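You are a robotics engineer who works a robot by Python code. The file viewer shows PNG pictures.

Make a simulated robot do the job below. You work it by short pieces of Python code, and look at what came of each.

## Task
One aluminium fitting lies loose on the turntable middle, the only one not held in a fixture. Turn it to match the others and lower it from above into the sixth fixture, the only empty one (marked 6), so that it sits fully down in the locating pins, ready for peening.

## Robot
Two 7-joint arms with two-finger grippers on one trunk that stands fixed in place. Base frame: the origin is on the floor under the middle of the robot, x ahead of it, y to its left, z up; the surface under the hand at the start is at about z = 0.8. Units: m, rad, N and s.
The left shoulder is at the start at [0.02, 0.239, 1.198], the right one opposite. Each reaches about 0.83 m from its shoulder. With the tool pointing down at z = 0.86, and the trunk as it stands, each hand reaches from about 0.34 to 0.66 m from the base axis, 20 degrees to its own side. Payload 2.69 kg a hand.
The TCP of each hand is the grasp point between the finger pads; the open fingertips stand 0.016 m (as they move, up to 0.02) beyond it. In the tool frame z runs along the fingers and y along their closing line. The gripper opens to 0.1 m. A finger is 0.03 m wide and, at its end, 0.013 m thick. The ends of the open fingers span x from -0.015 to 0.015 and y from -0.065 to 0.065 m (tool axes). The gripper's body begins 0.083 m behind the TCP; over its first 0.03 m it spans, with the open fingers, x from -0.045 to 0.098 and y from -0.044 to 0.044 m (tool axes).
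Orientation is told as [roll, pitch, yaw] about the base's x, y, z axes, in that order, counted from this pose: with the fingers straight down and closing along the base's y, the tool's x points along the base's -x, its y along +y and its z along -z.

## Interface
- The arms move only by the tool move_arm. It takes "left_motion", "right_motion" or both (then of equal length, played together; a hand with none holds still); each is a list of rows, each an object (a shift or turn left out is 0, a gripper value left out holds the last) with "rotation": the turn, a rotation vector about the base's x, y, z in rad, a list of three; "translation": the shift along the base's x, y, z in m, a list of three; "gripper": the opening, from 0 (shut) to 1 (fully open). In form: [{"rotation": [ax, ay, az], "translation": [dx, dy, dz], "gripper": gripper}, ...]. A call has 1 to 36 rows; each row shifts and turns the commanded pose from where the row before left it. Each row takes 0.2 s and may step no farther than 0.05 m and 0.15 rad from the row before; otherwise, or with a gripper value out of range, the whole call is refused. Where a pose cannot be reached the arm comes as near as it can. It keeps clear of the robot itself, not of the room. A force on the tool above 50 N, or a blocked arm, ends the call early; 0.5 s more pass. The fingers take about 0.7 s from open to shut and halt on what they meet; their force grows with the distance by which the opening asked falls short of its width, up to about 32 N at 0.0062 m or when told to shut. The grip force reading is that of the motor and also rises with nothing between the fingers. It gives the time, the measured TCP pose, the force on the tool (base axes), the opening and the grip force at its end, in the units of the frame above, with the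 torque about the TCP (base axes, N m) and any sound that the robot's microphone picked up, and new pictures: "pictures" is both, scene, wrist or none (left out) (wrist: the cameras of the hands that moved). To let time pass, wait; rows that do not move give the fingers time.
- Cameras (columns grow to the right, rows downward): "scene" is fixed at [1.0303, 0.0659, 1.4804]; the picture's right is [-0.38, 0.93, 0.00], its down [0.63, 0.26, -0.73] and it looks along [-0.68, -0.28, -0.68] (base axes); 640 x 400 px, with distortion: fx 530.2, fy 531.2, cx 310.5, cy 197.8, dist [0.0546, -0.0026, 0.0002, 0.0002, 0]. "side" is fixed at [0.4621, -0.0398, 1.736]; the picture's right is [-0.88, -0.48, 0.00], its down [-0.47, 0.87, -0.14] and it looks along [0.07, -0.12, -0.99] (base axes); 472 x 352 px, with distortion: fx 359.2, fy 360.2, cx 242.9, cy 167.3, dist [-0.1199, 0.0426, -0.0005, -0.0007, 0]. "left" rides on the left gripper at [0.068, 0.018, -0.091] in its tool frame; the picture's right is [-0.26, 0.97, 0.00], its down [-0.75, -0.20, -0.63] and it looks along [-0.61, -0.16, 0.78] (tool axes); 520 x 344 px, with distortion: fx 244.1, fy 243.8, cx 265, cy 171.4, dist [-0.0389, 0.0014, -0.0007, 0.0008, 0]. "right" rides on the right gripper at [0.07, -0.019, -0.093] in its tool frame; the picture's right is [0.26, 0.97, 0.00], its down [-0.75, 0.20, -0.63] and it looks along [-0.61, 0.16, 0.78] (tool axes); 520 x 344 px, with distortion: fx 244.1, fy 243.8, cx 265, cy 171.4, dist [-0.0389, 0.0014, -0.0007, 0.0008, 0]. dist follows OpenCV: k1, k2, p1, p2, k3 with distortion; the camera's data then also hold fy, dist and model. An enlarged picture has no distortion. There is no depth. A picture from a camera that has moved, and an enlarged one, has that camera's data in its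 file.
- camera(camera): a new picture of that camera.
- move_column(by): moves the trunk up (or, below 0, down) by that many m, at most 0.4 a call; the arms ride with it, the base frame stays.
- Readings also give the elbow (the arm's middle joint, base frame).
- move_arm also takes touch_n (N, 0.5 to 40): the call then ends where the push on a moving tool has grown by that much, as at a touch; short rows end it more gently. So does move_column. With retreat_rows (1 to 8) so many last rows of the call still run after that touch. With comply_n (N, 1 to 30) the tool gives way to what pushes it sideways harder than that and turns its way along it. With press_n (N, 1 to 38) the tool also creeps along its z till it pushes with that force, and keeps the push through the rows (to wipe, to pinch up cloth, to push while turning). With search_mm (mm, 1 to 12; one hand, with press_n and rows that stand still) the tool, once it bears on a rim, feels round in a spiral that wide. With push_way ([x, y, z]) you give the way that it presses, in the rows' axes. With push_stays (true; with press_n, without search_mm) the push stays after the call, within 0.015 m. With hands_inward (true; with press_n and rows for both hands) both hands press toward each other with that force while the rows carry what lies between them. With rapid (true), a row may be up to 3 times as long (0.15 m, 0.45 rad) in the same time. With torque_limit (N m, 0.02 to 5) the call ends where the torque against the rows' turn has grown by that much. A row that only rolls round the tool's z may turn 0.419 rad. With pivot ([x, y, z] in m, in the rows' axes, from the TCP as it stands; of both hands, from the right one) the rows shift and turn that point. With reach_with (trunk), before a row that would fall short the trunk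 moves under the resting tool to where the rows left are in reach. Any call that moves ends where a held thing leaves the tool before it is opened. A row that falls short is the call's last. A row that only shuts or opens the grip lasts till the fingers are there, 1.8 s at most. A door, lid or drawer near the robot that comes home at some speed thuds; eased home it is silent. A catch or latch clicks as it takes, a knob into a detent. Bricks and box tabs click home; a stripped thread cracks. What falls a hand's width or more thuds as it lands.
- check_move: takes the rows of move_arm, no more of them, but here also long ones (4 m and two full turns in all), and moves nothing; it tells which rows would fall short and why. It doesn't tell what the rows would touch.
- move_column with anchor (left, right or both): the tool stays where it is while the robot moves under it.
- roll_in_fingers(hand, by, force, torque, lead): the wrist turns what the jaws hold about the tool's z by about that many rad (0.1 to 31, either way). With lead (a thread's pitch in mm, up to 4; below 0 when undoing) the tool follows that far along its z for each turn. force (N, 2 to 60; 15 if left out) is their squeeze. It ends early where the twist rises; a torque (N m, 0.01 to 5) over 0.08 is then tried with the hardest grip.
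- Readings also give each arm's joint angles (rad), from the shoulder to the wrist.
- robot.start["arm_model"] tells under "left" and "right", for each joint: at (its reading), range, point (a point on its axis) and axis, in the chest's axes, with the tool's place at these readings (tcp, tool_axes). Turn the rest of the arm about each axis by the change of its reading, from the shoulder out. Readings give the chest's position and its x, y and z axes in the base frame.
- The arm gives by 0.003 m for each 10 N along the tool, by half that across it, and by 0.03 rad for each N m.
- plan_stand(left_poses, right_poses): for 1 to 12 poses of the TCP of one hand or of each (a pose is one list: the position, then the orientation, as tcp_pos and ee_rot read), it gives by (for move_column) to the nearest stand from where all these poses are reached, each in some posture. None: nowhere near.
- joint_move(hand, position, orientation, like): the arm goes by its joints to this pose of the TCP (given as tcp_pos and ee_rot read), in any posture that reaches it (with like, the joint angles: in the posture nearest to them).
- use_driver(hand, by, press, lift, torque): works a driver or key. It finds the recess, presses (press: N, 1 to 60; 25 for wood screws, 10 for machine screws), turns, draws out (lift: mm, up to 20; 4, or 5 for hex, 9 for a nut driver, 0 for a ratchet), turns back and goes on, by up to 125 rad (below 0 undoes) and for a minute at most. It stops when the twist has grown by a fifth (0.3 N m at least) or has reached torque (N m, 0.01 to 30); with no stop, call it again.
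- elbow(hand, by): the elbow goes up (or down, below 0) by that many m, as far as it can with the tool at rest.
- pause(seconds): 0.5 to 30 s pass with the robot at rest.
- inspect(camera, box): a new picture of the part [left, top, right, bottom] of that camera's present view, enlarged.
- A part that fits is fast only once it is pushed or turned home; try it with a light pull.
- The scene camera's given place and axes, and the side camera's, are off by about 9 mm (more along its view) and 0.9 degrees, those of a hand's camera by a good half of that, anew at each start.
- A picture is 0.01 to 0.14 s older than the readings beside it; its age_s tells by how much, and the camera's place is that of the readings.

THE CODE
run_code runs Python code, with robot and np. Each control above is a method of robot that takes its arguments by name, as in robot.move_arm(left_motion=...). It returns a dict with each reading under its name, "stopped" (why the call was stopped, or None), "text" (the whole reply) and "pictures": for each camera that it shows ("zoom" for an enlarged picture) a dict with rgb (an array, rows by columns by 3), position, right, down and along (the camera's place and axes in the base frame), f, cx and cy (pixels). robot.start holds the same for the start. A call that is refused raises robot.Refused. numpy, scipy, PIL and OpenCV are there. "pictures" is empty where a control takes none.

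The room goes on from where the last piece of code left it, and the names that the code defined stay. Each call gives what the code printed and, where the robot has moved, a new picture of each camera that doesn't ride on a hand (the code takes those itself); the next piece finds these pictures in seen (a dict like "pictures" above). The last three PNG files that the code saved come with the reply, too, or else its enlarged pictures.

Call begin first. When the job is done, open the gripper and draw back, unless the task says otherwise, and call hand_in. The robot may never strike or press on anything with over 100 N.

Request:
begin()

```text
The code runs in /workdir/runs/start0.
t: 0.0
left_tcp_pos: [0.4618, 0.1007, 1.0987]
left_ee_rot: [0.001, 0.001, 0.0]
left_contact_force: [-0.1, -0.4, 0.4]
left_ft_torque: [0.01, -0.01, -0.02]
left_gripper_width: 0.1
left_grip_force: 0.0
left_joint angles: [2.621, -0.07, 0.365, 1.691, -0.161, -0.93, 0.445]
left_elbow: [0.2054, 0.207, 1.4651]
right_tcp_pos: [0.411, -0.3668, 1.0195]
right_ee_rot: [0.003, -0.001, -0.001]
right_contact_force: [-0.6, 0.6, 0.1]
right_ft_torque: [0.01, -0.02, -0.01]
right_gripper_width: 0.1001
right_grip_force: 0.0
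right_joint angles: [2.625, 0.223, -0.25, 1.965, -0.101, -0.609, -0.244]
right_elbow: [0.199, -0.3168, 1.4579]
trunk travel left (down, up): [-0.425, 0.265]
chest position: [0.0207, -0.0007, 1.1973]
chest axes: [[0.9999, -0.0002, -0.0173], [0.0002, 1.0, 0.0], [0.0173, 0.0, 0.9999]]
at 0 s; pictures: scene, side
```

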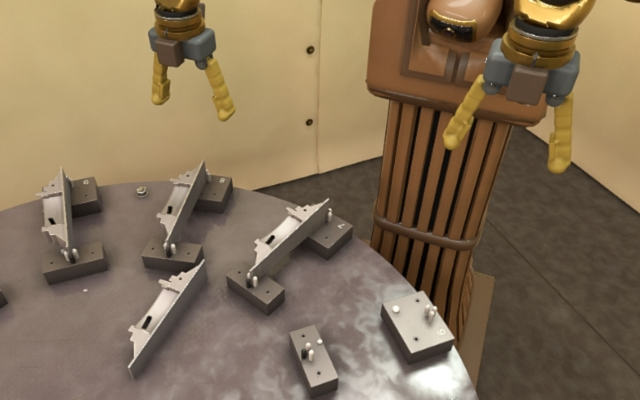

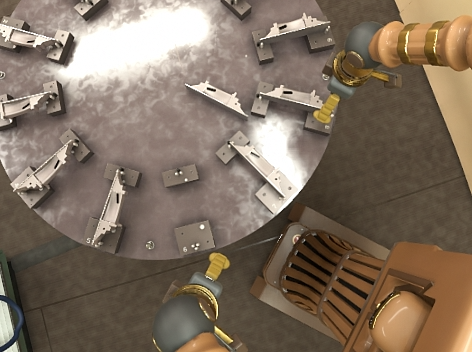

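```python
print(robot.start.keys())
print({k:(v if k!='pictures' else None) for k,v in robot.start.items() if k in('arm_model',)})
from PIL import Image
def save(p,name,scale=1):
    im=Image.fromarray(p['rgb'].astype(np.uint8))
    if scale!=1: im=im.resize((int(im.width*scale),int(im.height*scale)),Image.LANCZOS)
    im.save(name)
r=robot.inspect(camera='scene',box=[110,240,270,390]); print(r['pictures'].keys()); p=r['pictures']['zoom']; print({k:(v if k!='rgb' else v.shape) for k,v in p.items()}); save(p,'a.png'); Z1=p
r=robot.inspect(camera='scene',box=[270,270,470,400]); p=r['pictures']['zoom']; save(p,'b.png'); Z2=p
r=robot.inspect(camera='scene',box=[210,180,370,320]); p=r['pictures']['zoom']; save(p,'c.png'); Z3=p
```

```text
dict_keys(['stopped', 'text', 't', 'left_tcp_pos', 'left_ee_rot', 'left_contact_force', 'left_ft_torque', 'left_gripper_width', 'left_grip_force', 'left_joint angles', 'left_elbow', 'right_tcp_pos', 'right_ee_rot', 'right_contact_force', 'right_ft_torque', 'right_gripper_width', 'right_grip_force', 'right_joint angles', 'right_elbow', 'trunk travel left (down, up)', 'chest position', 'chest axes', 'pictures', 'arm_model'])
{'arm_model': {'left': {'at': [2.62166, -0.06929, 0.36408, 1.6914, -0.1597, -0.93044, 0.44506], 'range': [[-1.15192, 2.96706], [-0.40143, 2.56563], [-2.56563, 2.56563], [0.03491, 2.51327], [-2.86234, 2.86234], [-2.00713, 2.00713], [-3.00197, 3.00197]], 'point': [[-0.0007, 0.1698, 0.0004], [-0.0007, 0.2389, 0.0004], [0.0458, 0.2322, 0.085], [0.1781, 0.206, 0.2683], [0.2658, 0.1699, 0.2377], [0.4163, 0.1003, 0.1216], [0.4181, 0.1003, 0.0667]], 'axis': [[0.0, -1.0, 0.0], [-0.8763, 0.0, 0.4817], [-0.4805, 0.0693, -0.8742], [0.3432, 0.9322, -0.1148], [-0.7433, 0.3443, 0.5735], [-0.4301, -0.9026, -0.0157], [-0.0334, -0.0014, 0.9994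]], 'slides': [False, False, False, False, False, False, False], 'tcp': [0.4231, 0.1006, -0.0833], 'tool_axes': [[-0.9994, 0.0, -0.0334], [-0.0001, 1.0, 0.0014], [0.0334, 0.0014, -0.9994]]}, 'right': {'at': [2.62532, 0.22427, -0.24941, 1.96507, -0.10105, -0.6086, -0.24487], 'range': [[-1.15192, 2.96706], [-0.40143, 2.56563], [-2.56563, 2.56563], [0.03491, 2.51327], [-2.86234, 2.86234], [-2.00713, 2.00713], [-3.00197, 3.00197]], 'point': [[-0.0007, -0.1697, 0.0004], [-0.0007, -0.2388, 0.0004], [0.0444, -0.2603, 0.0832], [0.1741, -0.3176, 0.2613], [0.2517, -0.3394, 0.2025], [0.3694, -0.3671, 0.0403], [0.3713, -0.3669, -0.0147]], 'axis': [[0.0, -1.0, 0.0], [0.878, 0.0, -0.4786], [0.4666, -0.2223, 0.8561], [0.3198, 0.9448, 0.0711], [0.582, -0.1368, -0.8016], [-0.2428, -0.97, -0.0108], [0.0338, 0.0027, -0.9994]], 'slides': [False, False, False, False, False, False, False], 'tcp': [0.3764, -0.3665, -0.1646], 'tool_axes': [[-0.9994, 0.0006, -0.0338], [0.0005, 1.0, 0.0027], [0.0338, 0.0027, -0.9994]]}}}
dict_keys(['zoom'])
{'position': array([1.0303, 0.0659, 1.4804]), 'right': array([-0.3758,  0.9267,  0.    ]), 'down': array([ 0.63  ,  0.2555, -0.7334]), 'along': array([-0.6796, -0.2756, -0.6798]), 'f': 1415.2, 'cx': 639.2, 'cy': -111.5, 'age_s': 0.076, 'rgb': (397, 640, 3)}
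at 0 s; pictures: a.png, b.png, c.png
```

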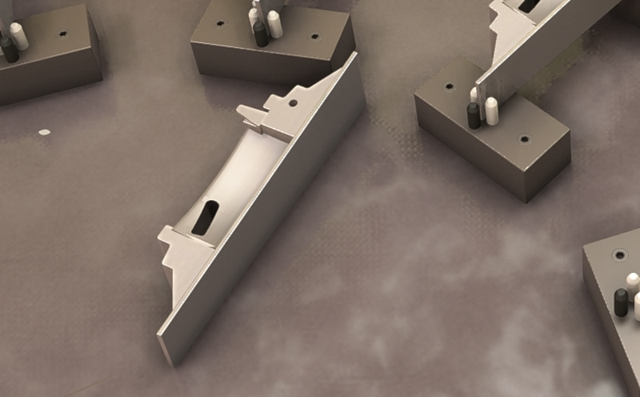

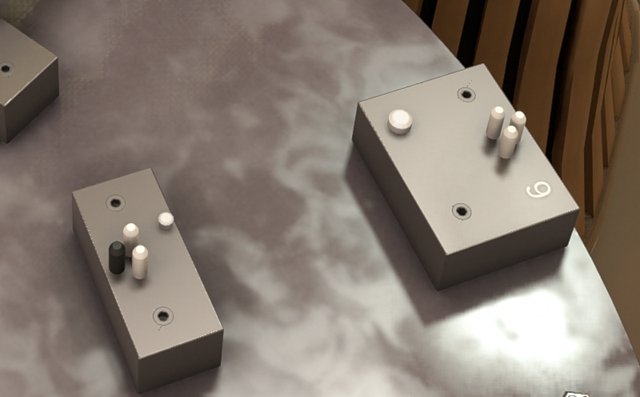

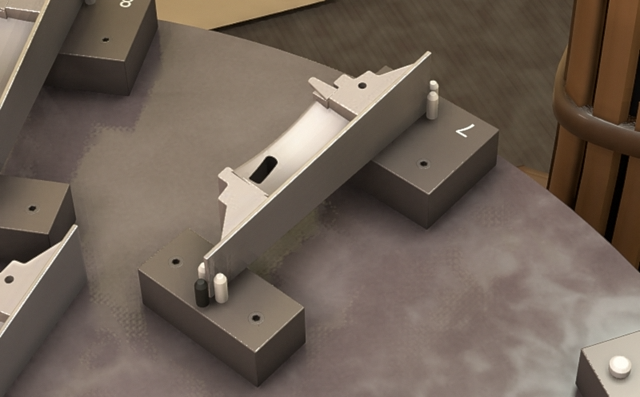

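```python
r=robot.inspect(camera='side',box=[170,60,270,135]); p=r['pictures']['zoom']; save(p,'a.png'); S1=p
r=robot.inspect(camera='side',box=[130,150,260,265]); p=r['pictures']['zoom']; save(p,'b.png'); S2=p
r=robot.inspect(camera='side',box=[200,115,320,225]); p=r['pictures']['zoom']; save(p,'c.png'); S3=p
for p in (S1,S2,S3): print({k:(v if k!='rgb' else v.shape) for k,v in p.items()})
```

```text
{'position': array([ 0.4621, -0.0398,  1.736 ]), 'right': array([-0.8787, -0.4774,  0.    ]), 'down': array([-0.4728,  0.8702, -0.1384]), 'along': array([ 0.0661, -0.1216, -0.9904]), 'f': 1650.9, 'cx': 342.8, 'cy': 499.0, 'age_s': 0.085, 'rgb': (351, 472, 3)}
{'position': array([ 0.4621, -0.0398,  1.736 ]), 'right': array([-0.8787, -0.4774,  0.    ]), 'down': array([-0.4728,  0.8702, -0.1384]), 'along': array([ 0.0661, -0.1216, -0.9904]), 'f': 1078.3, 'cx': 382.8, 'cy': 52.3, 'age_s': 0.085, 'rgb': (351, 472, 3)}
{'position': array([ 0.4621, -0.0398,  1.736 ]), 'right': array([-0.8787, -0.4774,  0.    ]), 'down': array([-0.4728,  0.8702, -0.1384]), 'along': array([ 0.0661, -0.1216, -0.9904]), 'f': 1138.5, 'cx': 180.9, 'cy': 166.7, 'age_s': 0.085, 'rgb': (351, 472, 3)}
at 0 s; pictures: a.png, b.png, c.png
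```

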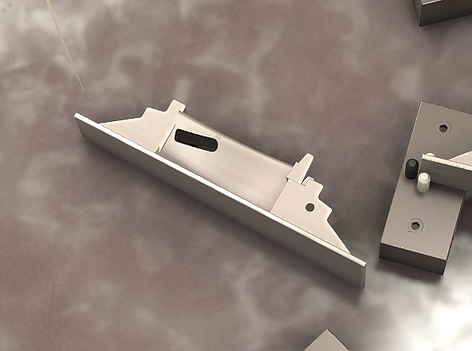

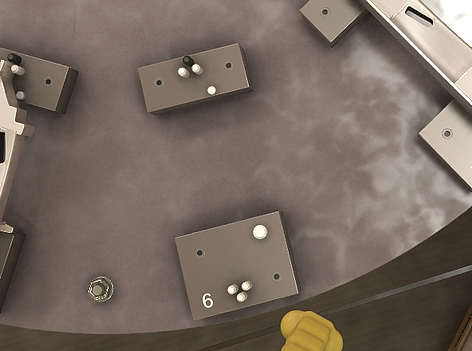

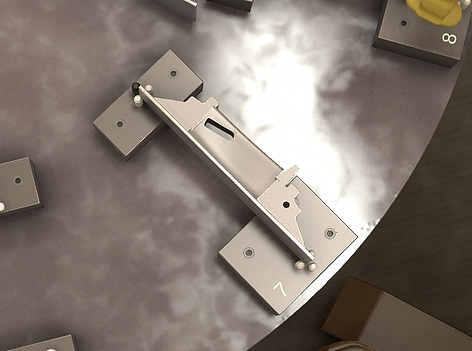

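```python
import cv2
def ray(p,u,v):
    if 'dist' in p and p.get('dist') is not None:
        K=np.array([[p['f'],0,p['cx']],[0,p.get('fy',p['f']),p['cy']],[0,0,1.]])
        x,y=cv2.undistortPoints(np.array([[[u,v]]],float),K,np.array(p['dist'],float))[0,0]
    else:
        x=(u-p['cx'])/p['f']; y=(v-p['cy'])/p['f']
    d=x*np.array(p['right'])+y*np.array(p['down'])+np.array(p['along'])
    return np.array(p['position']),d/np.linalg.norm(d)
def onz(p,u,v,z):
    o,d=ray(p,u,v); return o+d*(z-o[2])/d[2]
def tri(*obs):
    A=np.zeros((3,3));b=np.zeros(3);R=[]
    for p,u,v in obs:
        o,d=ray(p,u,v);M=np.eye(3)-np.outer(d,d);A+=M;b+=M@o;R.append((o,M))
    x=np.linalg.solve(A,b)
    return x,[round(float(np.linalg.norm(M@(x-o))),4) for o,M in R]
def proj(p,X):
    d=np.array(X)-p['position']; x=d@p['right']/(d@p['along']); y=d@p['down']/(d@p['along'])
    if p.get('dist') is not None:
        k1,k2,p1,p2,k3=p['dist']; r2=x*x+y*y; f=1+k1*r2+k2*r2*r2+k3*r2**3
        x,y=x*f+2*p1*x*y+p2*(r2+2*x*x), y*f+p1*(r2+2*y*y)+2*p2*x*y
    return np.array([p['cx']+p['f']*x,p['cy']+p.get('fy',p['f'])*y])
np.set_printoptions(precision=4,suppress=True)
print('loose ends',tri((Z1,158,333),(S1,77,115)),tri((Z1,355,53),(S1,365,263)))
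print('loose bottom',tri((Z1,175,366),(S1,79,137)),tri((Z1,364,90),(S1,363,288)))
print('hole',tri((Z1,292,103),(S1,310,207)))
print('6 black',tri((Z2,117,245),(S2,188,59)),'rest',tri((Z2,400,119),(S2,260,231)),tri((Z2,166,218),(S2,211,90)))
print('6 holes',tri((Z2,466,94),(S2,277,276)),tri((Z2,462,211),(S2,200,253)),tri((Z2,116,202),(S2,228,65)),tri((Z2,163,316),(S2,158,82)))
print('6 outer',tri((Z2,519,114),(S2,242,297)),tri((Z2,498,109),(S2,247,285)),tri((Z2,511,129),(S2,232,289)))
print('7 ends',tri((Z3,207,260),(S3,139,89)),tri((Z3,429,53),(S3,313,258)))
for c in ('left','right'):
    r=robot.camera(camera=c); p=r['pictures'][c]; save(p,c+'.png',1.5); print({k:(v if k!='rgb' else v.shape) for k,v in p.items()})
```

```text
loose ends (array([ 0.7713, -0.2885,  0.8226]), [0.0137, 0.0137]) (array([ 0.5799, -0.2863,  0.8339]), [0.0122, 0.0122])
loose bottom (array([ 0.7727, -0.2845,  0.7945]), [0.0138, 0.0138]) (array([ 0.5789, -0.2836,  0.799 ]), [0.0143, 0.0143])
hole (array([ 0.624 , -0.3018,  0.8304]), [0.0129, 0.0129])
6 black (array([ 0.6674, -0.0785,  0.8338]), [0.0119, 0.0119]) rest (array([0.5438, 0.0185, 0.8192]), [0.0116, 0.0116]) (array([ 0.6394, -0.0655,  0.8221]), [0.0123, 0.0123])
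6 holes (array([0.5132, 0.0444, 0.8142]), [0.0116, 0.0116]) (array([0.5793, 0.0587, 0.8143]), [0.0117, 0.0117]) (array([ 0.6382, -0.0911,  0.8184]), [0.0121, 0.0121]) (array([ 0.6834, -0.0498,  0.8182]), [0.0122, 0.0122])
6 outer (array([0.5289, 0.0712, 0.8321]), [0.0113, 0.0113]) (array([0.5301, 0.0611, 0.8323]), [0.0111, 0.0111]) (array([0.5393, 0.0695, 0.8327]), [0.0112, 0.0112])
7 ends (array([ 0.5845, -0.1998,  0.8493]), [0.0128, 0.0128]) (array([ 0.4006, -0.1444,  0.8619]), [0.0113, 0.0113])
{'position': array([0.3934, 0.1189, 1.1884]), 'right': array([0.2586, 0.966 , 0.0009]), 'down': array([ 0.751 , -0.2015,  0.6288]), 'along': array([ 0.6077, -0.1619, -0.7775]), 'f': 244.1, 'cx': 265.0, 'cy': 171.4, 'fy': 243.8, 'dist': array([-0.0389,  0.0014, -0.0007,  0.0008,  0.    ]), 'model': 'radial', 'age_s': 0.068, 'rgb': (344, 520, 3)}
{'position': array([ 0.3425, -0.3857,  1.1136]), 'right': array([-0.2583,  0.9661,  0.003 ]), 'down': array([0.7515, 0.1989, 0.6289]), 'along': array([ 0.607 ,  0.1647, -0.7774]), 'f': 244.1, 'cx': 265.0, 'cy': 171.4, 'fy': 243.8, 'dist': array([-0.0389,  0.0014, -0.0007,  0.0008,  0.    ]), 'model': 'radial', 'age_s': 0.074, 'rgb': (344, 520, 3)}
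at 0 s; pictures: left.png, right.png
```

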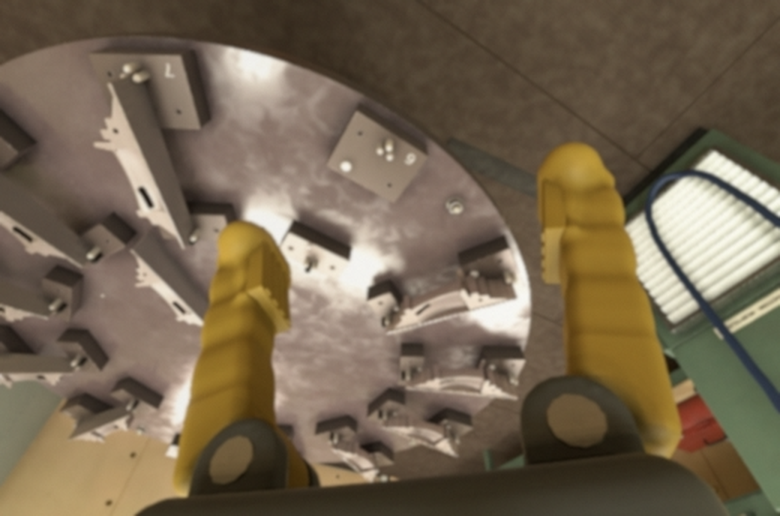

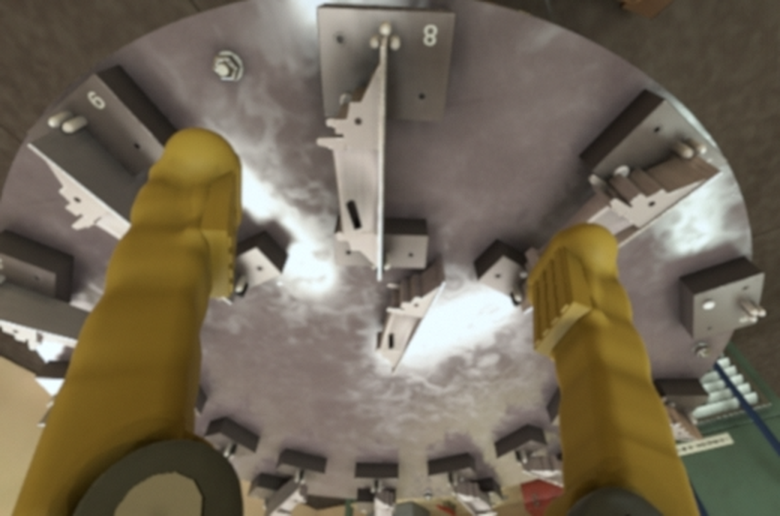

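```python
from scipy.spatial.transform import Rotation as Rot
R0=np.diag([-1.,1,-1])
def Rm(e): return Rot.from_euler('xyz',e).as_matrix()@R0
def eul(R): return Rot.from_matrix(R@R0.T).as_euler('xyz')
for pitch in (0,-0.2,-0.35,-0.5):
  for off in (0,0.03):
    P=[[0.675-off,-0.295,0.82,0,pitch,0],[0.675-off,-0.295,0.90,0,pitch,0],[0.595-off*.68,-0.01+off*.73,0.84,0,pitch,-0.825],[0.595-off*.68,-0.01+off*.73,0.90,0,pitch,-0.825]]
    try:
        r=robot.plan_stand(right_poses=P); print(pitch,off,r['text'])
    except Exception as e: print(pitch,off,e)
print(Rm([0,-0.35,0])[:,2])
```

```text
0 0 by: None
0 0.03 by: None
-0.2 0 by: None
-0.2 0.03 by: None
-0.35 0 by: None
-0.35 0.03 by: None
-0.5 0 by: None
-0.5 0.03 by: None
[ 0.3429  0.     -0.9394]
at 0 s; pictures: scene, side
```

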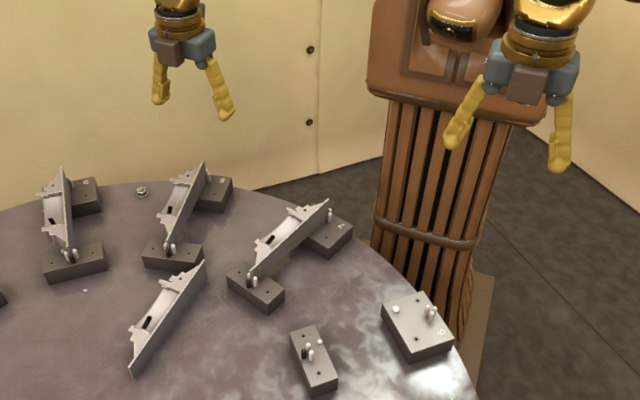

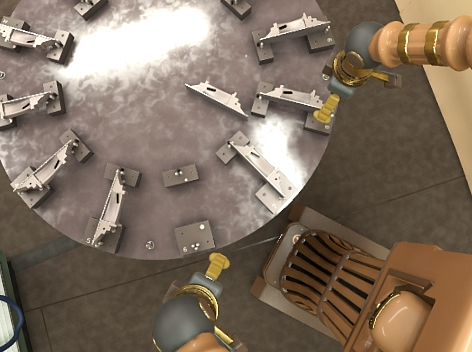

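```python
for pitch in (0,-0.2,-0.35,-0.5,-0.7):
  for off in (0,0.03,0.06):
    P=[[0.675-off,-0.295,0.82,0,pitch,0],[0.595-off*.68,-0.01+off*.73,0.84,0,pitch,-0.825]]
    print(pitch,off,'pickR',robot.plan_stand(right_poses=P[:1])['text'],'placeR',robot.plan_stand(right_poses=P[1:])['text'],'placeL',robot.plan_stand(left_poses=P[1:])['text'],'pickL',robot.plan_stand(left_poses=P[:1])['text'])
```

```text
0 0 pickR by: None placeR by: None placeL by: None pickL by: None
0 0.03 pickR by: None placeR by: None placeL by: None pickL by: None
0 0.06 pickR by: None placeR by: None placeL by: -0.1 pickL by: None
-0.2 0 pickR by: None placeR by: None placeL by: -0.2 pickL by: None
-0.2 0.03 pickR by: -0.2 placeR by: None placeL by: -0.1 pickL by: None
-0.2 0.06 pickR by: -0.1 placeR by: None placeL by: -0.1 pickL by: None
-0.35 0 pickR by: -0.2 placeR by: None placeL by: -0.1 pickL by: None
-0.35 0.03 pickR by: -0.2 placeR by: None placeL by: -0.1 pickL by: None
-0.35 0.06 pickR by: -0.2 placeR by: None placeL by: -0.1 pickL by: None
-0.5 0 pickR by: -0.2 placeR by: None placeL by: -0.2 pickL by: None
-0.5 0.03 pickR by: -0.2 placeR by: None placeL by: -0.2 pickL by: None
-0.5 0.06 pickR by: -0.2 placeR by: None placeL by: -0.1 pickL by: None
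-0.7 0 pickR by: -0.2 placeR by: None placeL by: -0.2 pickL by: None
-0.7 0.03 pickR by: -0.2 placeR by: None placeL by: -0.1 pickL by: None
-0.7 0.06 pickR by: -0.1 placeR by: None placeL by: 0.0 pickL by: None
at 0 s; pictures: scene, side
```

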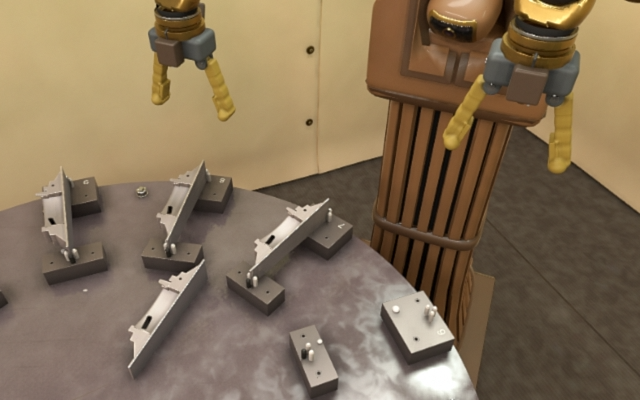

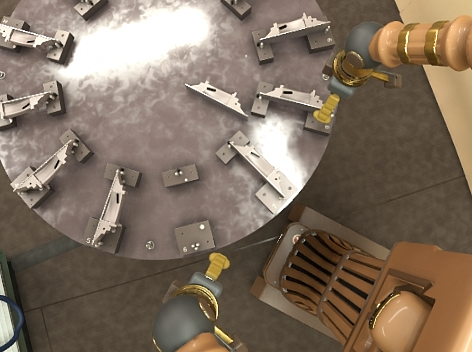

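```python
ST={}
def upd(r):
    for k,v in r.items():
        if k not in('pictures',): ST[k]=v
    return r
upd(robot.start)
def pose(h): return np.array(ST[h+'_tcp_pos'],float),Rm(ST[h+'_ee_rot'])
def show(r,h):
    print('t',r.get('t'),'stop',r['stopped'],h,np.array(r[h+'_tcp_pos']),np.array(r[h+'_ee_rot']),'F',r[h+'_contact_force'],'T',r[h+'_ft_torque'],'w',r[h+'_gripper_width'],'gf',r[h+'_grip_force'])
def rows_between(p0,Ra,p1,Rb,step=0.03,rstep=0.1,grip=None):
    d=np.array(p1)-p0; rv=Rot.from_matrix(Rb@Ra.T).as_rotvec()
    n=max(1,int(np.ceil(max(np.linalg.norm(d)/step,np.linalg.norm(rv)/rstep))))
    rows=[{'translation':(d/n).tolist(),'rotation':(rv/n).tolist()} for i in range(n)]
    if grip is not None:
        for x in rows: x['gripper']=grip
    return rows
def rows_to(h,p,e=None,**k):
    p0,Ra=pose(h); Rb=Ra if e is None else (Rm(e) if np.shape(e)==(3,) else e)
    return rows_between(p0,Ra,p,Rb,**k)
def go(h,p,e=None,step=0.03,rstep=0.1,grip=None,check=True,**kw):
    rows=rows_to(h,p,e,step=step,rstep=rstep,grip=grip)
    if check:
        c=robot.check_move(**{h+'_motion':rows[:36]})
        if 'short' in c['text'] and 'no row' not in c['text'].lower(): print('CHECK:',c['text'])
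    while rows:
        r=upd(robot.move_arm(**{h+'_motion':rows[:36]},**kw)); rows=rows[36:]
        if r['stopped']: break
    show(r,h); return r
def cam(c): 
    return robot.camera(camera=c)['pictures'][c]
def zoom(c,box,name=None):
    p=robot.inspect(camera=c,box=[int(round(b)) for b in box])['pictures']['zoom']
    if name: save(p,name)
    return p
r=upd(robot.move_column(by=-0.05)); print(r['text'])
r=upd(robot.move_column(by=-0.11,anchor='both')); print(r['text'])
print(robot.check_move(right_motion=rows_to('right',[0.60,-0.30,0.95],[0,-0.1,0]))['text'])
```

```text
t: 1.4
left_tcp_pos: [0.4616, 0.1007, 1.0491]
left_ee_rot: [0.001, 0.001, 0.0]
left_contact_force: [0.8, -0.1, -1.0]
left_ft_torque: [0.03, -0.02, 0.0]
left_gripper_width: 0.1
left_grip_force: 0.1
left_joint angles: [2.62, -0.07, 0.363, 1.688, -0.159, -0.932, 0.443]
left_elbow: [0.202, 0.2063, 1.4105]
right_tcp_pos: [0.4111, -0.3663, 0.9685]
right_ee_rot: [0.003, 0.001, -0.001]
right_contact_force: [0.1, 0.6, -1.0]
right_ft_torque: [0.0, -0.02, -0.02]
right_gripper_width: 0.1001
right_grip_force: 0.0
right_joint angles: [2.623, 0.225, -0.248, 1.962, -0.101, -0.611, -0.243]
right_elbow: [0.2001, -0.3168, 1.4034]
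trunk travel left (down, up): [-0.375, 0.315]
chest position: [0.0198, 0.0005, 1.1476]
chest axes: [[0.9998, -0.0002, -0.0174], [0.0002, 1.0, 0.0001], [0.0174, -0.0001, 0.9998]]
t: 3.6
left_tcp_pos: [0.4602, 0.1003, 1.05]
left_ee_rot: [0.001, 0.001, 0.0]
left_contact_force: [0.8, -1.0, 0.0]
left_ft_torque: [0.0, -0.02, 0.01]
left_gripper_width: 0.1
left_grip_force: 0.0
left_joint angles: [2.742, -0.037, 0.396, 1.496, -0.133, -1.251, 0.421]
left_elbow: [0.1697, 0.2134, 1.3236]
right_tcp_pos: [0.4117, -0.3656, 0.9701]
right_ee_rot: [0.003, 0.001, -0.001]
right_contact_force: [0.2, 0.1, -1.3]
right_ft_torque: [0.0, -0.01, -0.02]
right_gripper_width: 0.1001
right_grip_force: 0.1
right_joint angles: [2.841, 0.173, -0.262, 1.861, -0.094, -0.934, -0.246]
right_elbow: [0.1428, -0.3016, 1.3324]
trunk travel left (down, up): [-0.265, 0.425]
chest position: [0.0171, -0.0001, 1.0385]
chest axes: [[0.9999, -0.0002, -0.0172], [0.0002, 1.0, 0.0001], [0.0172, -0.0001, 0.9999]]
every row is in reach
at 4 s; pictures: scene, side
```

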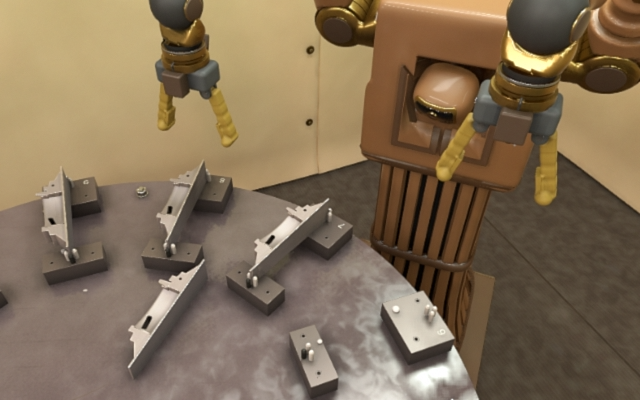

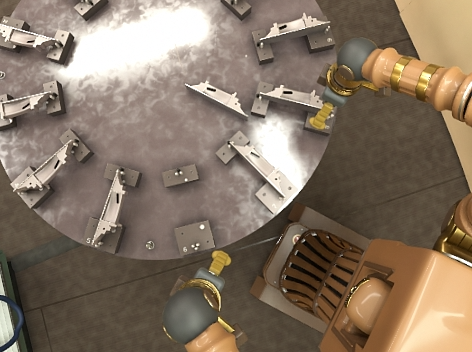

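```python
def snap(h,name=None):
    p=cam(h); p['tcp']=pose(h)
    if name: save(p,name,2)
    return p
RA=snap('right')
go('right',[0.57,-0.30,0.93],[0,0,0])
RB=snap('right','a.png')
print(proj(RB,[0.58,-0.286,0.83]),proj(RB,[0.77,-0.288,0.83]))
```

```text
t 5.4 stop None right [ 0.5684 -0.301   0.9299] [ 0.006  0.004 -0.002] F [-0.9, -0.8, -0.3] T [0.02, 0.05, -0.04] w 0.1001 gf 0.1
[277.9511 107.8699] [234.7621 239.0785]
at 5 s; pictures: scene, side, a.png
```

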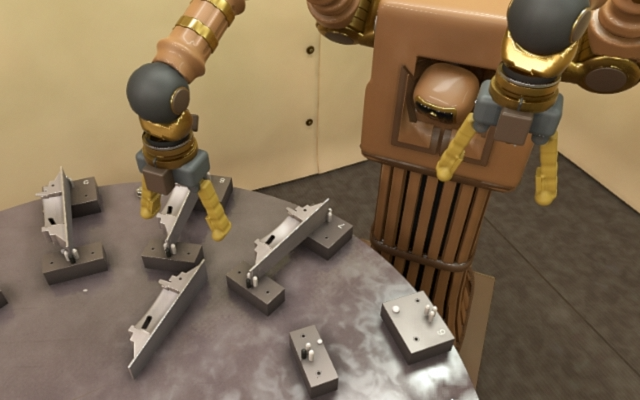

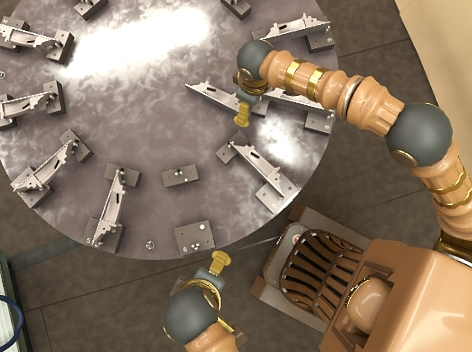

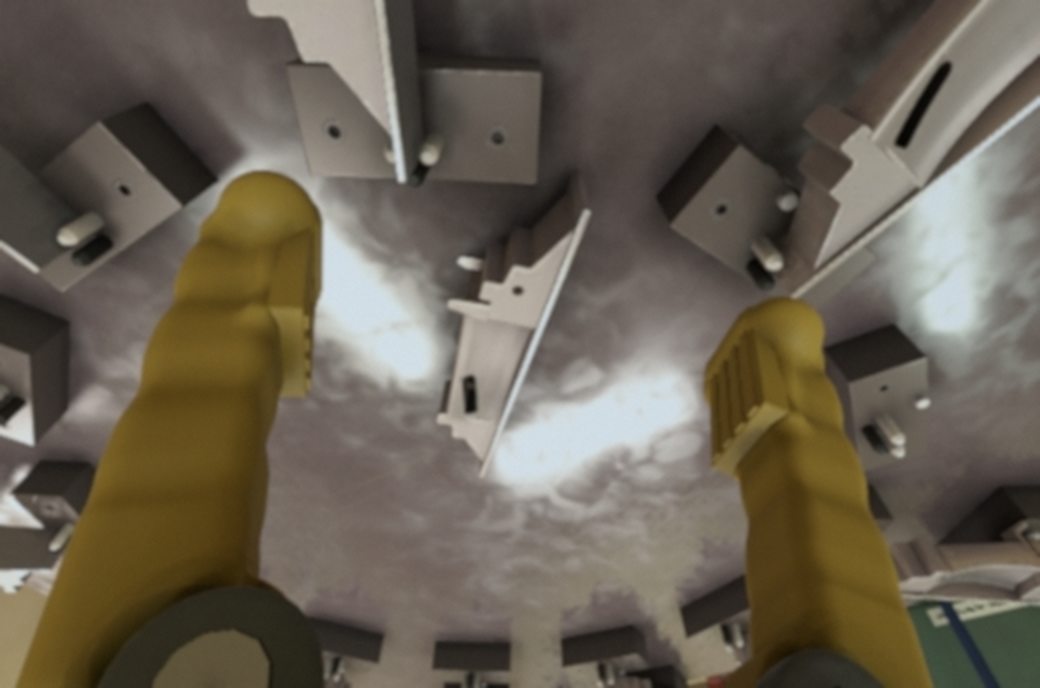

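```python
def hz(h,X,w,name=None):
    p=cam(h); u,v=proj(p,X); H=w*344/520
    l=min(max(u-w/2,0),520-w); t=min(max(v-H/2,0),344-H)
    z=zoom(h,[l,t,l+w,t+H]); z['tcp']=pose(h)
    if name: save(z,name,2)
    return z
RB1=zoom('right',[140,78,390,244]); save(RB1,'a.png',2); RB1['tcp']=pose('right')
print({k:(v if k!='rgb' else v.shape) for k,v in RB1.items()})
go('right',[0.60,-0.37,0.92],[0,0,0.5])
RC=snap('right','b.png')
RC1=hz('right',[0.66,-0.295,0.82],260,'c.png')
```

```text
{'position': array([ 0.4991, -0.3198,  1.0239]), 'right': array([-0.257 ,  0.9664,  0.0049]), 'down': array([0.7544, 0.1975, 0.6261]), 'along': array([ 0.6041,  0.1646, -0.7797]), 'f': 499.8, 'cx': 260.3, 'cy': 194.9, 'age_s': 0.093, 'rgb': (347, 520, 3), 'tcp': (array([ 0.5684, -0.301 ,  0.9299]), array([[-1.   ,  0.002, -0.004],
       [ 0.002,  1.   ,  0.006],
       [ 0.004,  0.006, -1.   ]]))}
t 7.9 stop None right [ 0.5993 -0.3692  0.9203] [-0.005 -0.004  0.504] F [-1.1, -0.9, 0.8] T [-0.04, -0.02, -0.02] w 0.1001 gf 0.0
at 8 s; pictures: scene, side, a.png, b.png, c.png
```

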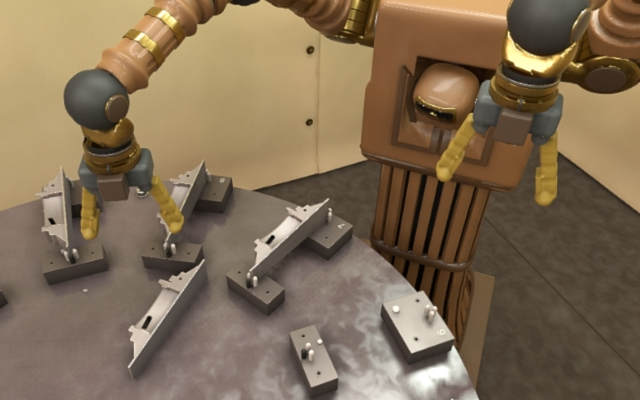

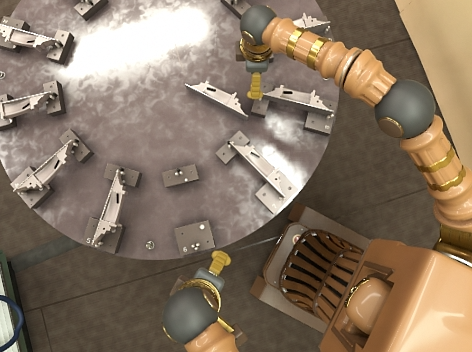

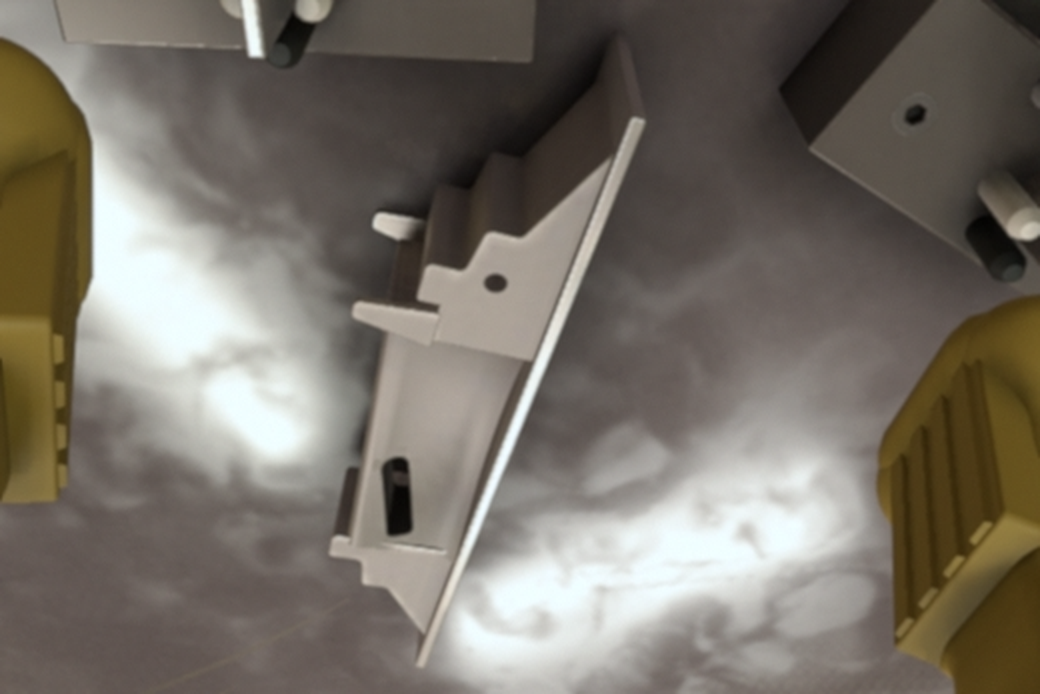

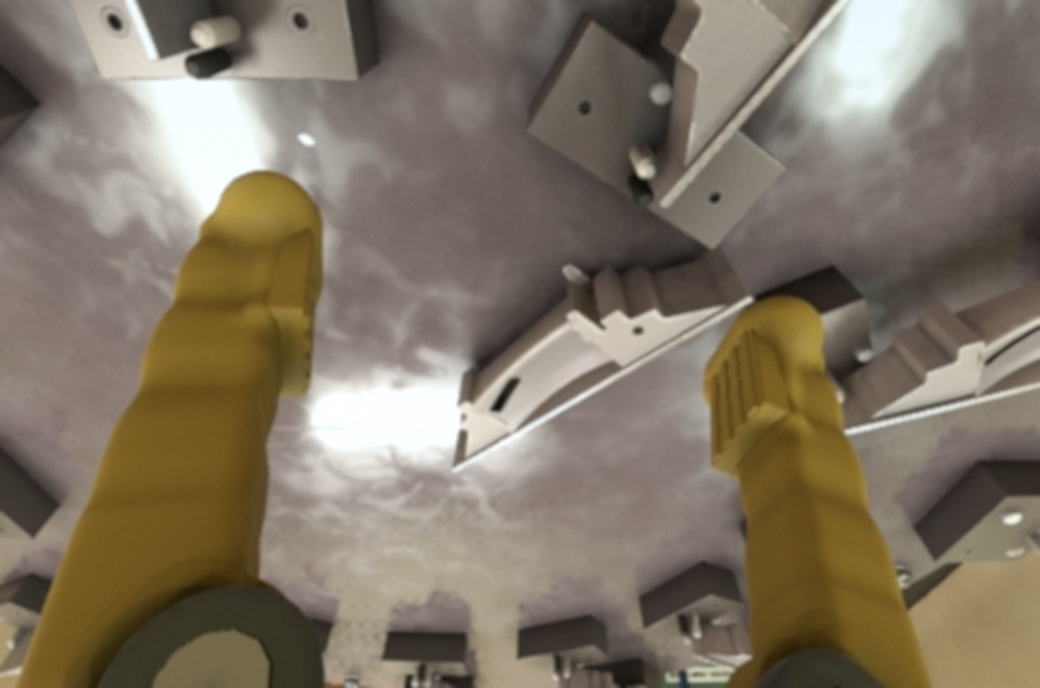

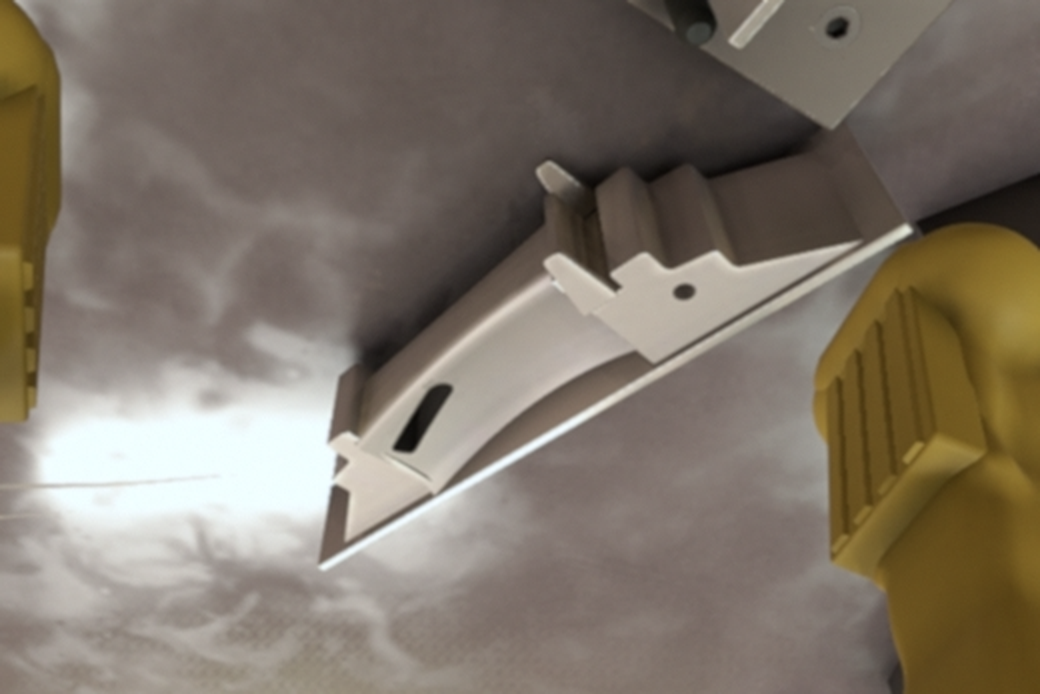

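```python
def h2(p,u,v): return (p,(u+.5)/2-.5,(v+.5)/2-.5)
pts={'near':((637,121),(911,229)),'far':((421,665),(323,567)),'hole':((495,283),(684,292)),'prongU':((355,311),(550,261)),'prongL':((376,222),(543,167)),'nearB':((619,37),(843,124)),'lug':((331,547),(333,440)),'cornerA':((530,360),(655,363))}
for k,(a,b) in pts.items(): print(k,tri(h2(RB1,*a),h2(RC1,*b)))
go('right',[0.63,-0.295,0.90],[0,-0.3,0])
RD=snap('right','a.png')
RD1=hz('right',[0.65,-0.295,0.82],330,'b.png')
```

```text
near (array([ 0.5659, -0.2795,  0.8509]), [0.0009, 0.0009])
far (array([ 0.759 , -0.282 ,  0.8341]), [0.0009, 0.0009])
hole (array([ 0.6104, -0.2951,  0.8445]), [0.0008, 0.0008])
prongU (array([ 0.6255, -0.3226,  0.8439]), [0.0007, 0.0007])
prongL (array([ 0.6252, -0.3224,  0.8048]), [0.0011, 0.0011])
nearB (array([ 0.5666, -0.2787,  0.8043]), [0.001, 0.001])
lug (array([ 0.71  , -0.3167,  0.8363]), [0.0007, 0.0007])
cornerA (array([ 0.6289, -0.2824,  0.8436]), [0.0008, 0.0008])
t 9.8 stop None right [ 0.633  -0.2956  0.9003] [ 0.003 -0.295  0.   ] F [0.4, -0.2, 0.6] T [0.0, 0.02, 0.01] w 0.1001 gf 0.2
at 10 s; pictures: scene, side, a.png, b.png
```

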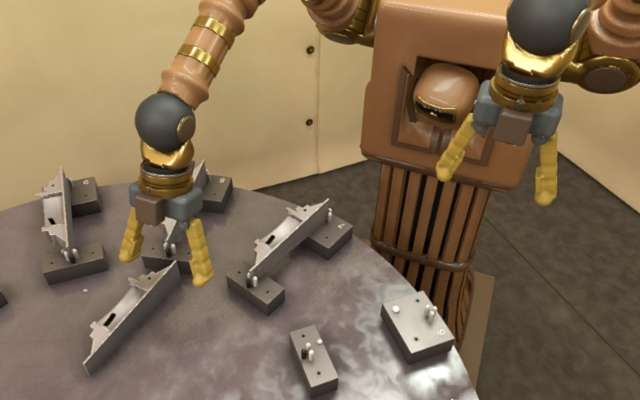

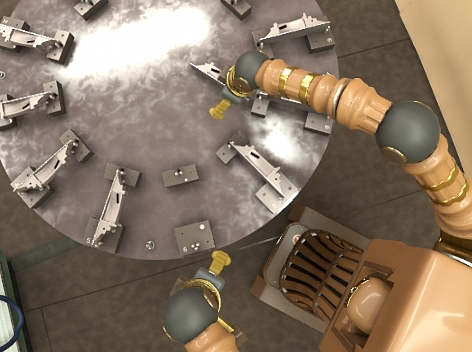

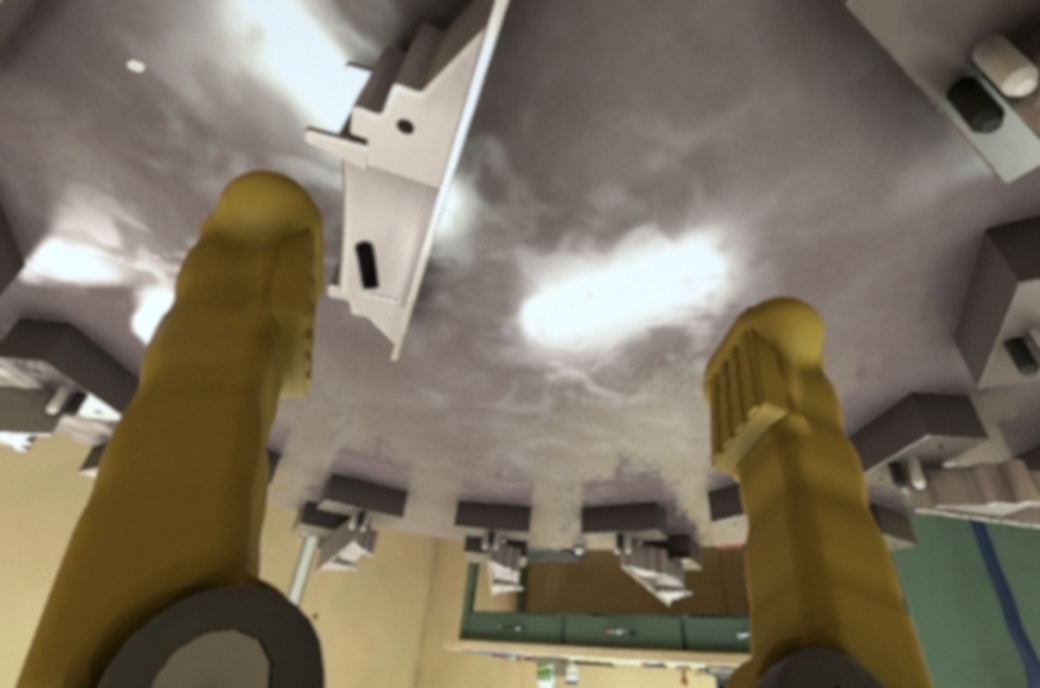

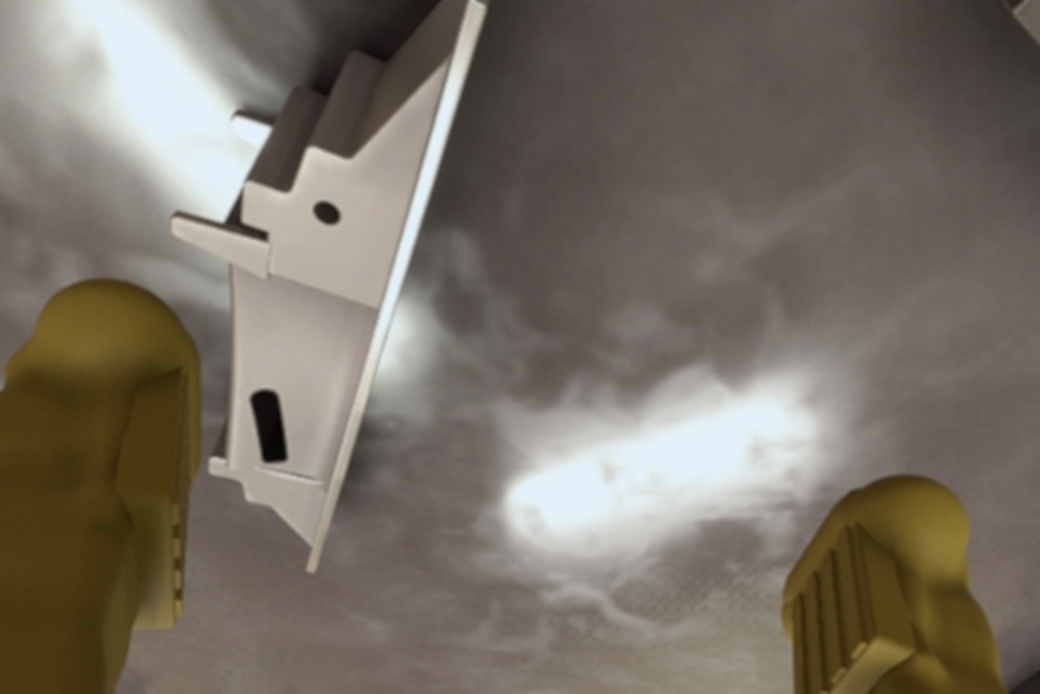

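```python
Z4=zoom('scene',[50,240,240,390],'a.png')
r=upd(robot.pause(seconds=2)); show(r,'right')
Z5=zoom('scene',[50,240,240,390])
print('diff',np.abs(cv2.GaussianBlur(Z4['rgb'].astype(np.float32),(0,0),2)-cv2.GaussianBlur(Z5['rgb'].astype(np.float32),(0,0),2)).max())
for k,(uv,z) in {'far':((311,571),0.834),'hole':((327,212),0.8445),'prongU':((174,222),0.844),'lug':((211,466),0.8363)}.items():
    print(k,onz(*h2(RD1,*uv),z))
go('right',[0.59,-0.33,0.94],[0,-0.05,0])
RE1=hz('right',[0.66,-0.33,0.82],260,'b.png')
```

```text
t 11.8 stop None right [ 0.6332 -0.2954  0.9004] [ 0.003 -0.295  0.002] F [0.9, -0.3, 0.3] T [0.0, -0.02, 0.0] w 0.1001 gf 0.1
diff 15.691513
far [ 0.7763 -0.3392  0.834 ]
hole [ 0.6261 -0.3372  0.8445]
prongU [ 0.6373 -0.3659  0.844 ]
lug [ 0.7232 -0.3686  0.8363]
t 12.9 stop None right [ 0.5897 -0.328   0.9408] [-0.003 -0.052 -0.002] F [-0.9, 0.0, -0.1] T [-0.03, 0.02, 0.01] w 0.1001 gf 0.2
at 13 s; pictures: scene, side, a.png, b.png
```

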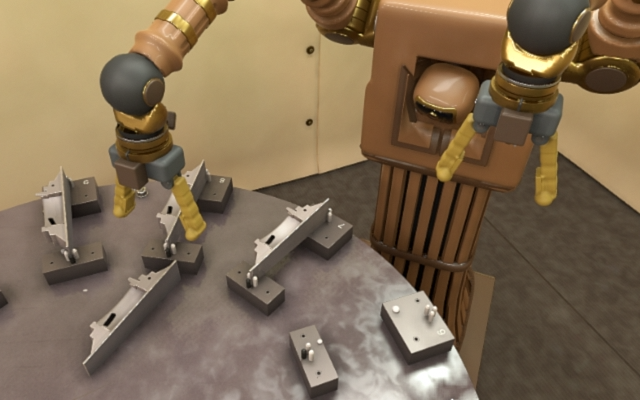

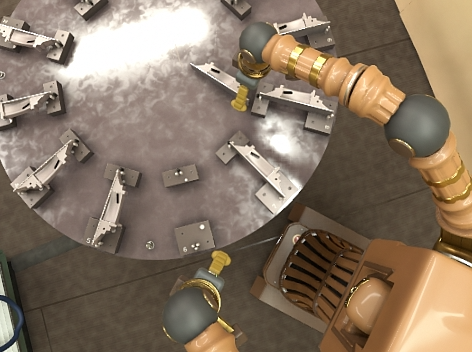

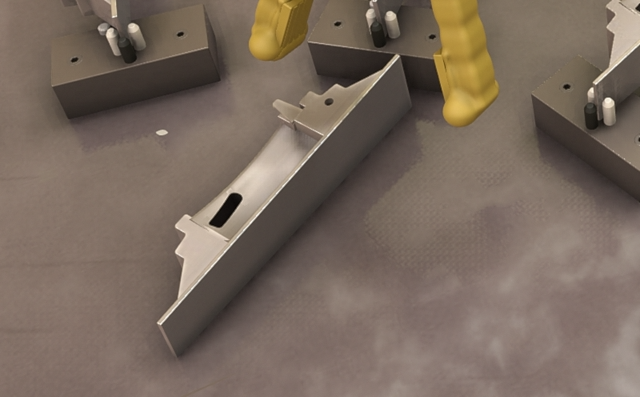

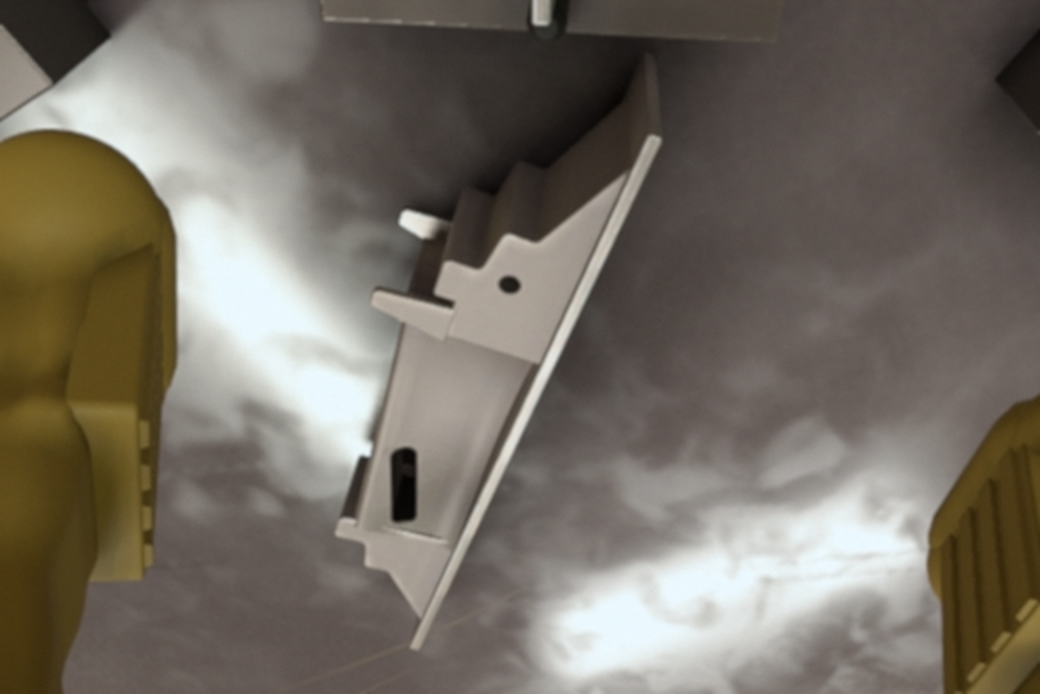

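```python
L={}
for k,(a,b) in {'far':((311,571),(414,648)),'hole':((327,212),(510,285)),'prongU':((174,222),(373,298)),'lug':((211,466),(337,529)),'prongL':((234,121),(401,217)),'cornerA':((376,308),(537,363))}.items():
    L[k]=tri(h2(RD1,*a),h2(RE1,*b)); print(k,L[k])
print('near',onz(*h2(RE1,654,138),0.847), 'nearB',onz(*h2(RE1,647,55),0.80),'8 end',onz(*h2(RE1,541,24),0.855))
for pitch in (0.4,0.5,0.6):
    R=Rot.from_euler('z',-0.1).as_matrix()@Rot.from_euler('y',-pitch).as_matrix()@Rot.from_euler('z',np.pi).as_matrix()@R0
    e=eul(R)
    print(pitch,e,robot.plan_stand(right_poses=[[0.68,-0.345,0.825,*e],[0.67,-0.345,0.90,*e]])['text'])
print(ST['right_joint angles'])
Z6=zoom('scene',[70,40,230,250],'a.png')
Z7=zoom('side',[215,10,315,120],'b.png')
```

```text
far (array([ 0.7825, -0.3404,  0.8299]), [0.0007, 0.0007])
hole (array([ 0.6299, -0.3382,  0.8389]), [0.0, 0.0])
prongU (array([ 0.6422, -0.3684,  0.838 ]), [0.0001, 0.0001])
lug (array([ 0.7296, -0.3707,  0.8313]), [0.0003, 0.0003])
prongL (array([ 0.6431, -0.3686,  0.7957]), [0.0002, 0.0002])
cornerA (array([ 0.6511, -0.3272,  0.837 ]), [0.0003, 0.0003])
near [ 0.5853 -0.318   0.847 ] nearB [ 0.5851 -0.318   0.8   ] 8 end [ 0.568  -0.3442  0.855 ]
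0.4 [0.     0.4    3.0416] by: 0.0
0.5 [0.     0.5    3.0416] by: 0.0
0.6 [0.     0.6    3.0416] by: 0.0
[2.321, 0.129, -0.096, 1.112, -0.01, -1.134, -0.152]
at 13 s; pictures: scene, side, a.png, b.png
```

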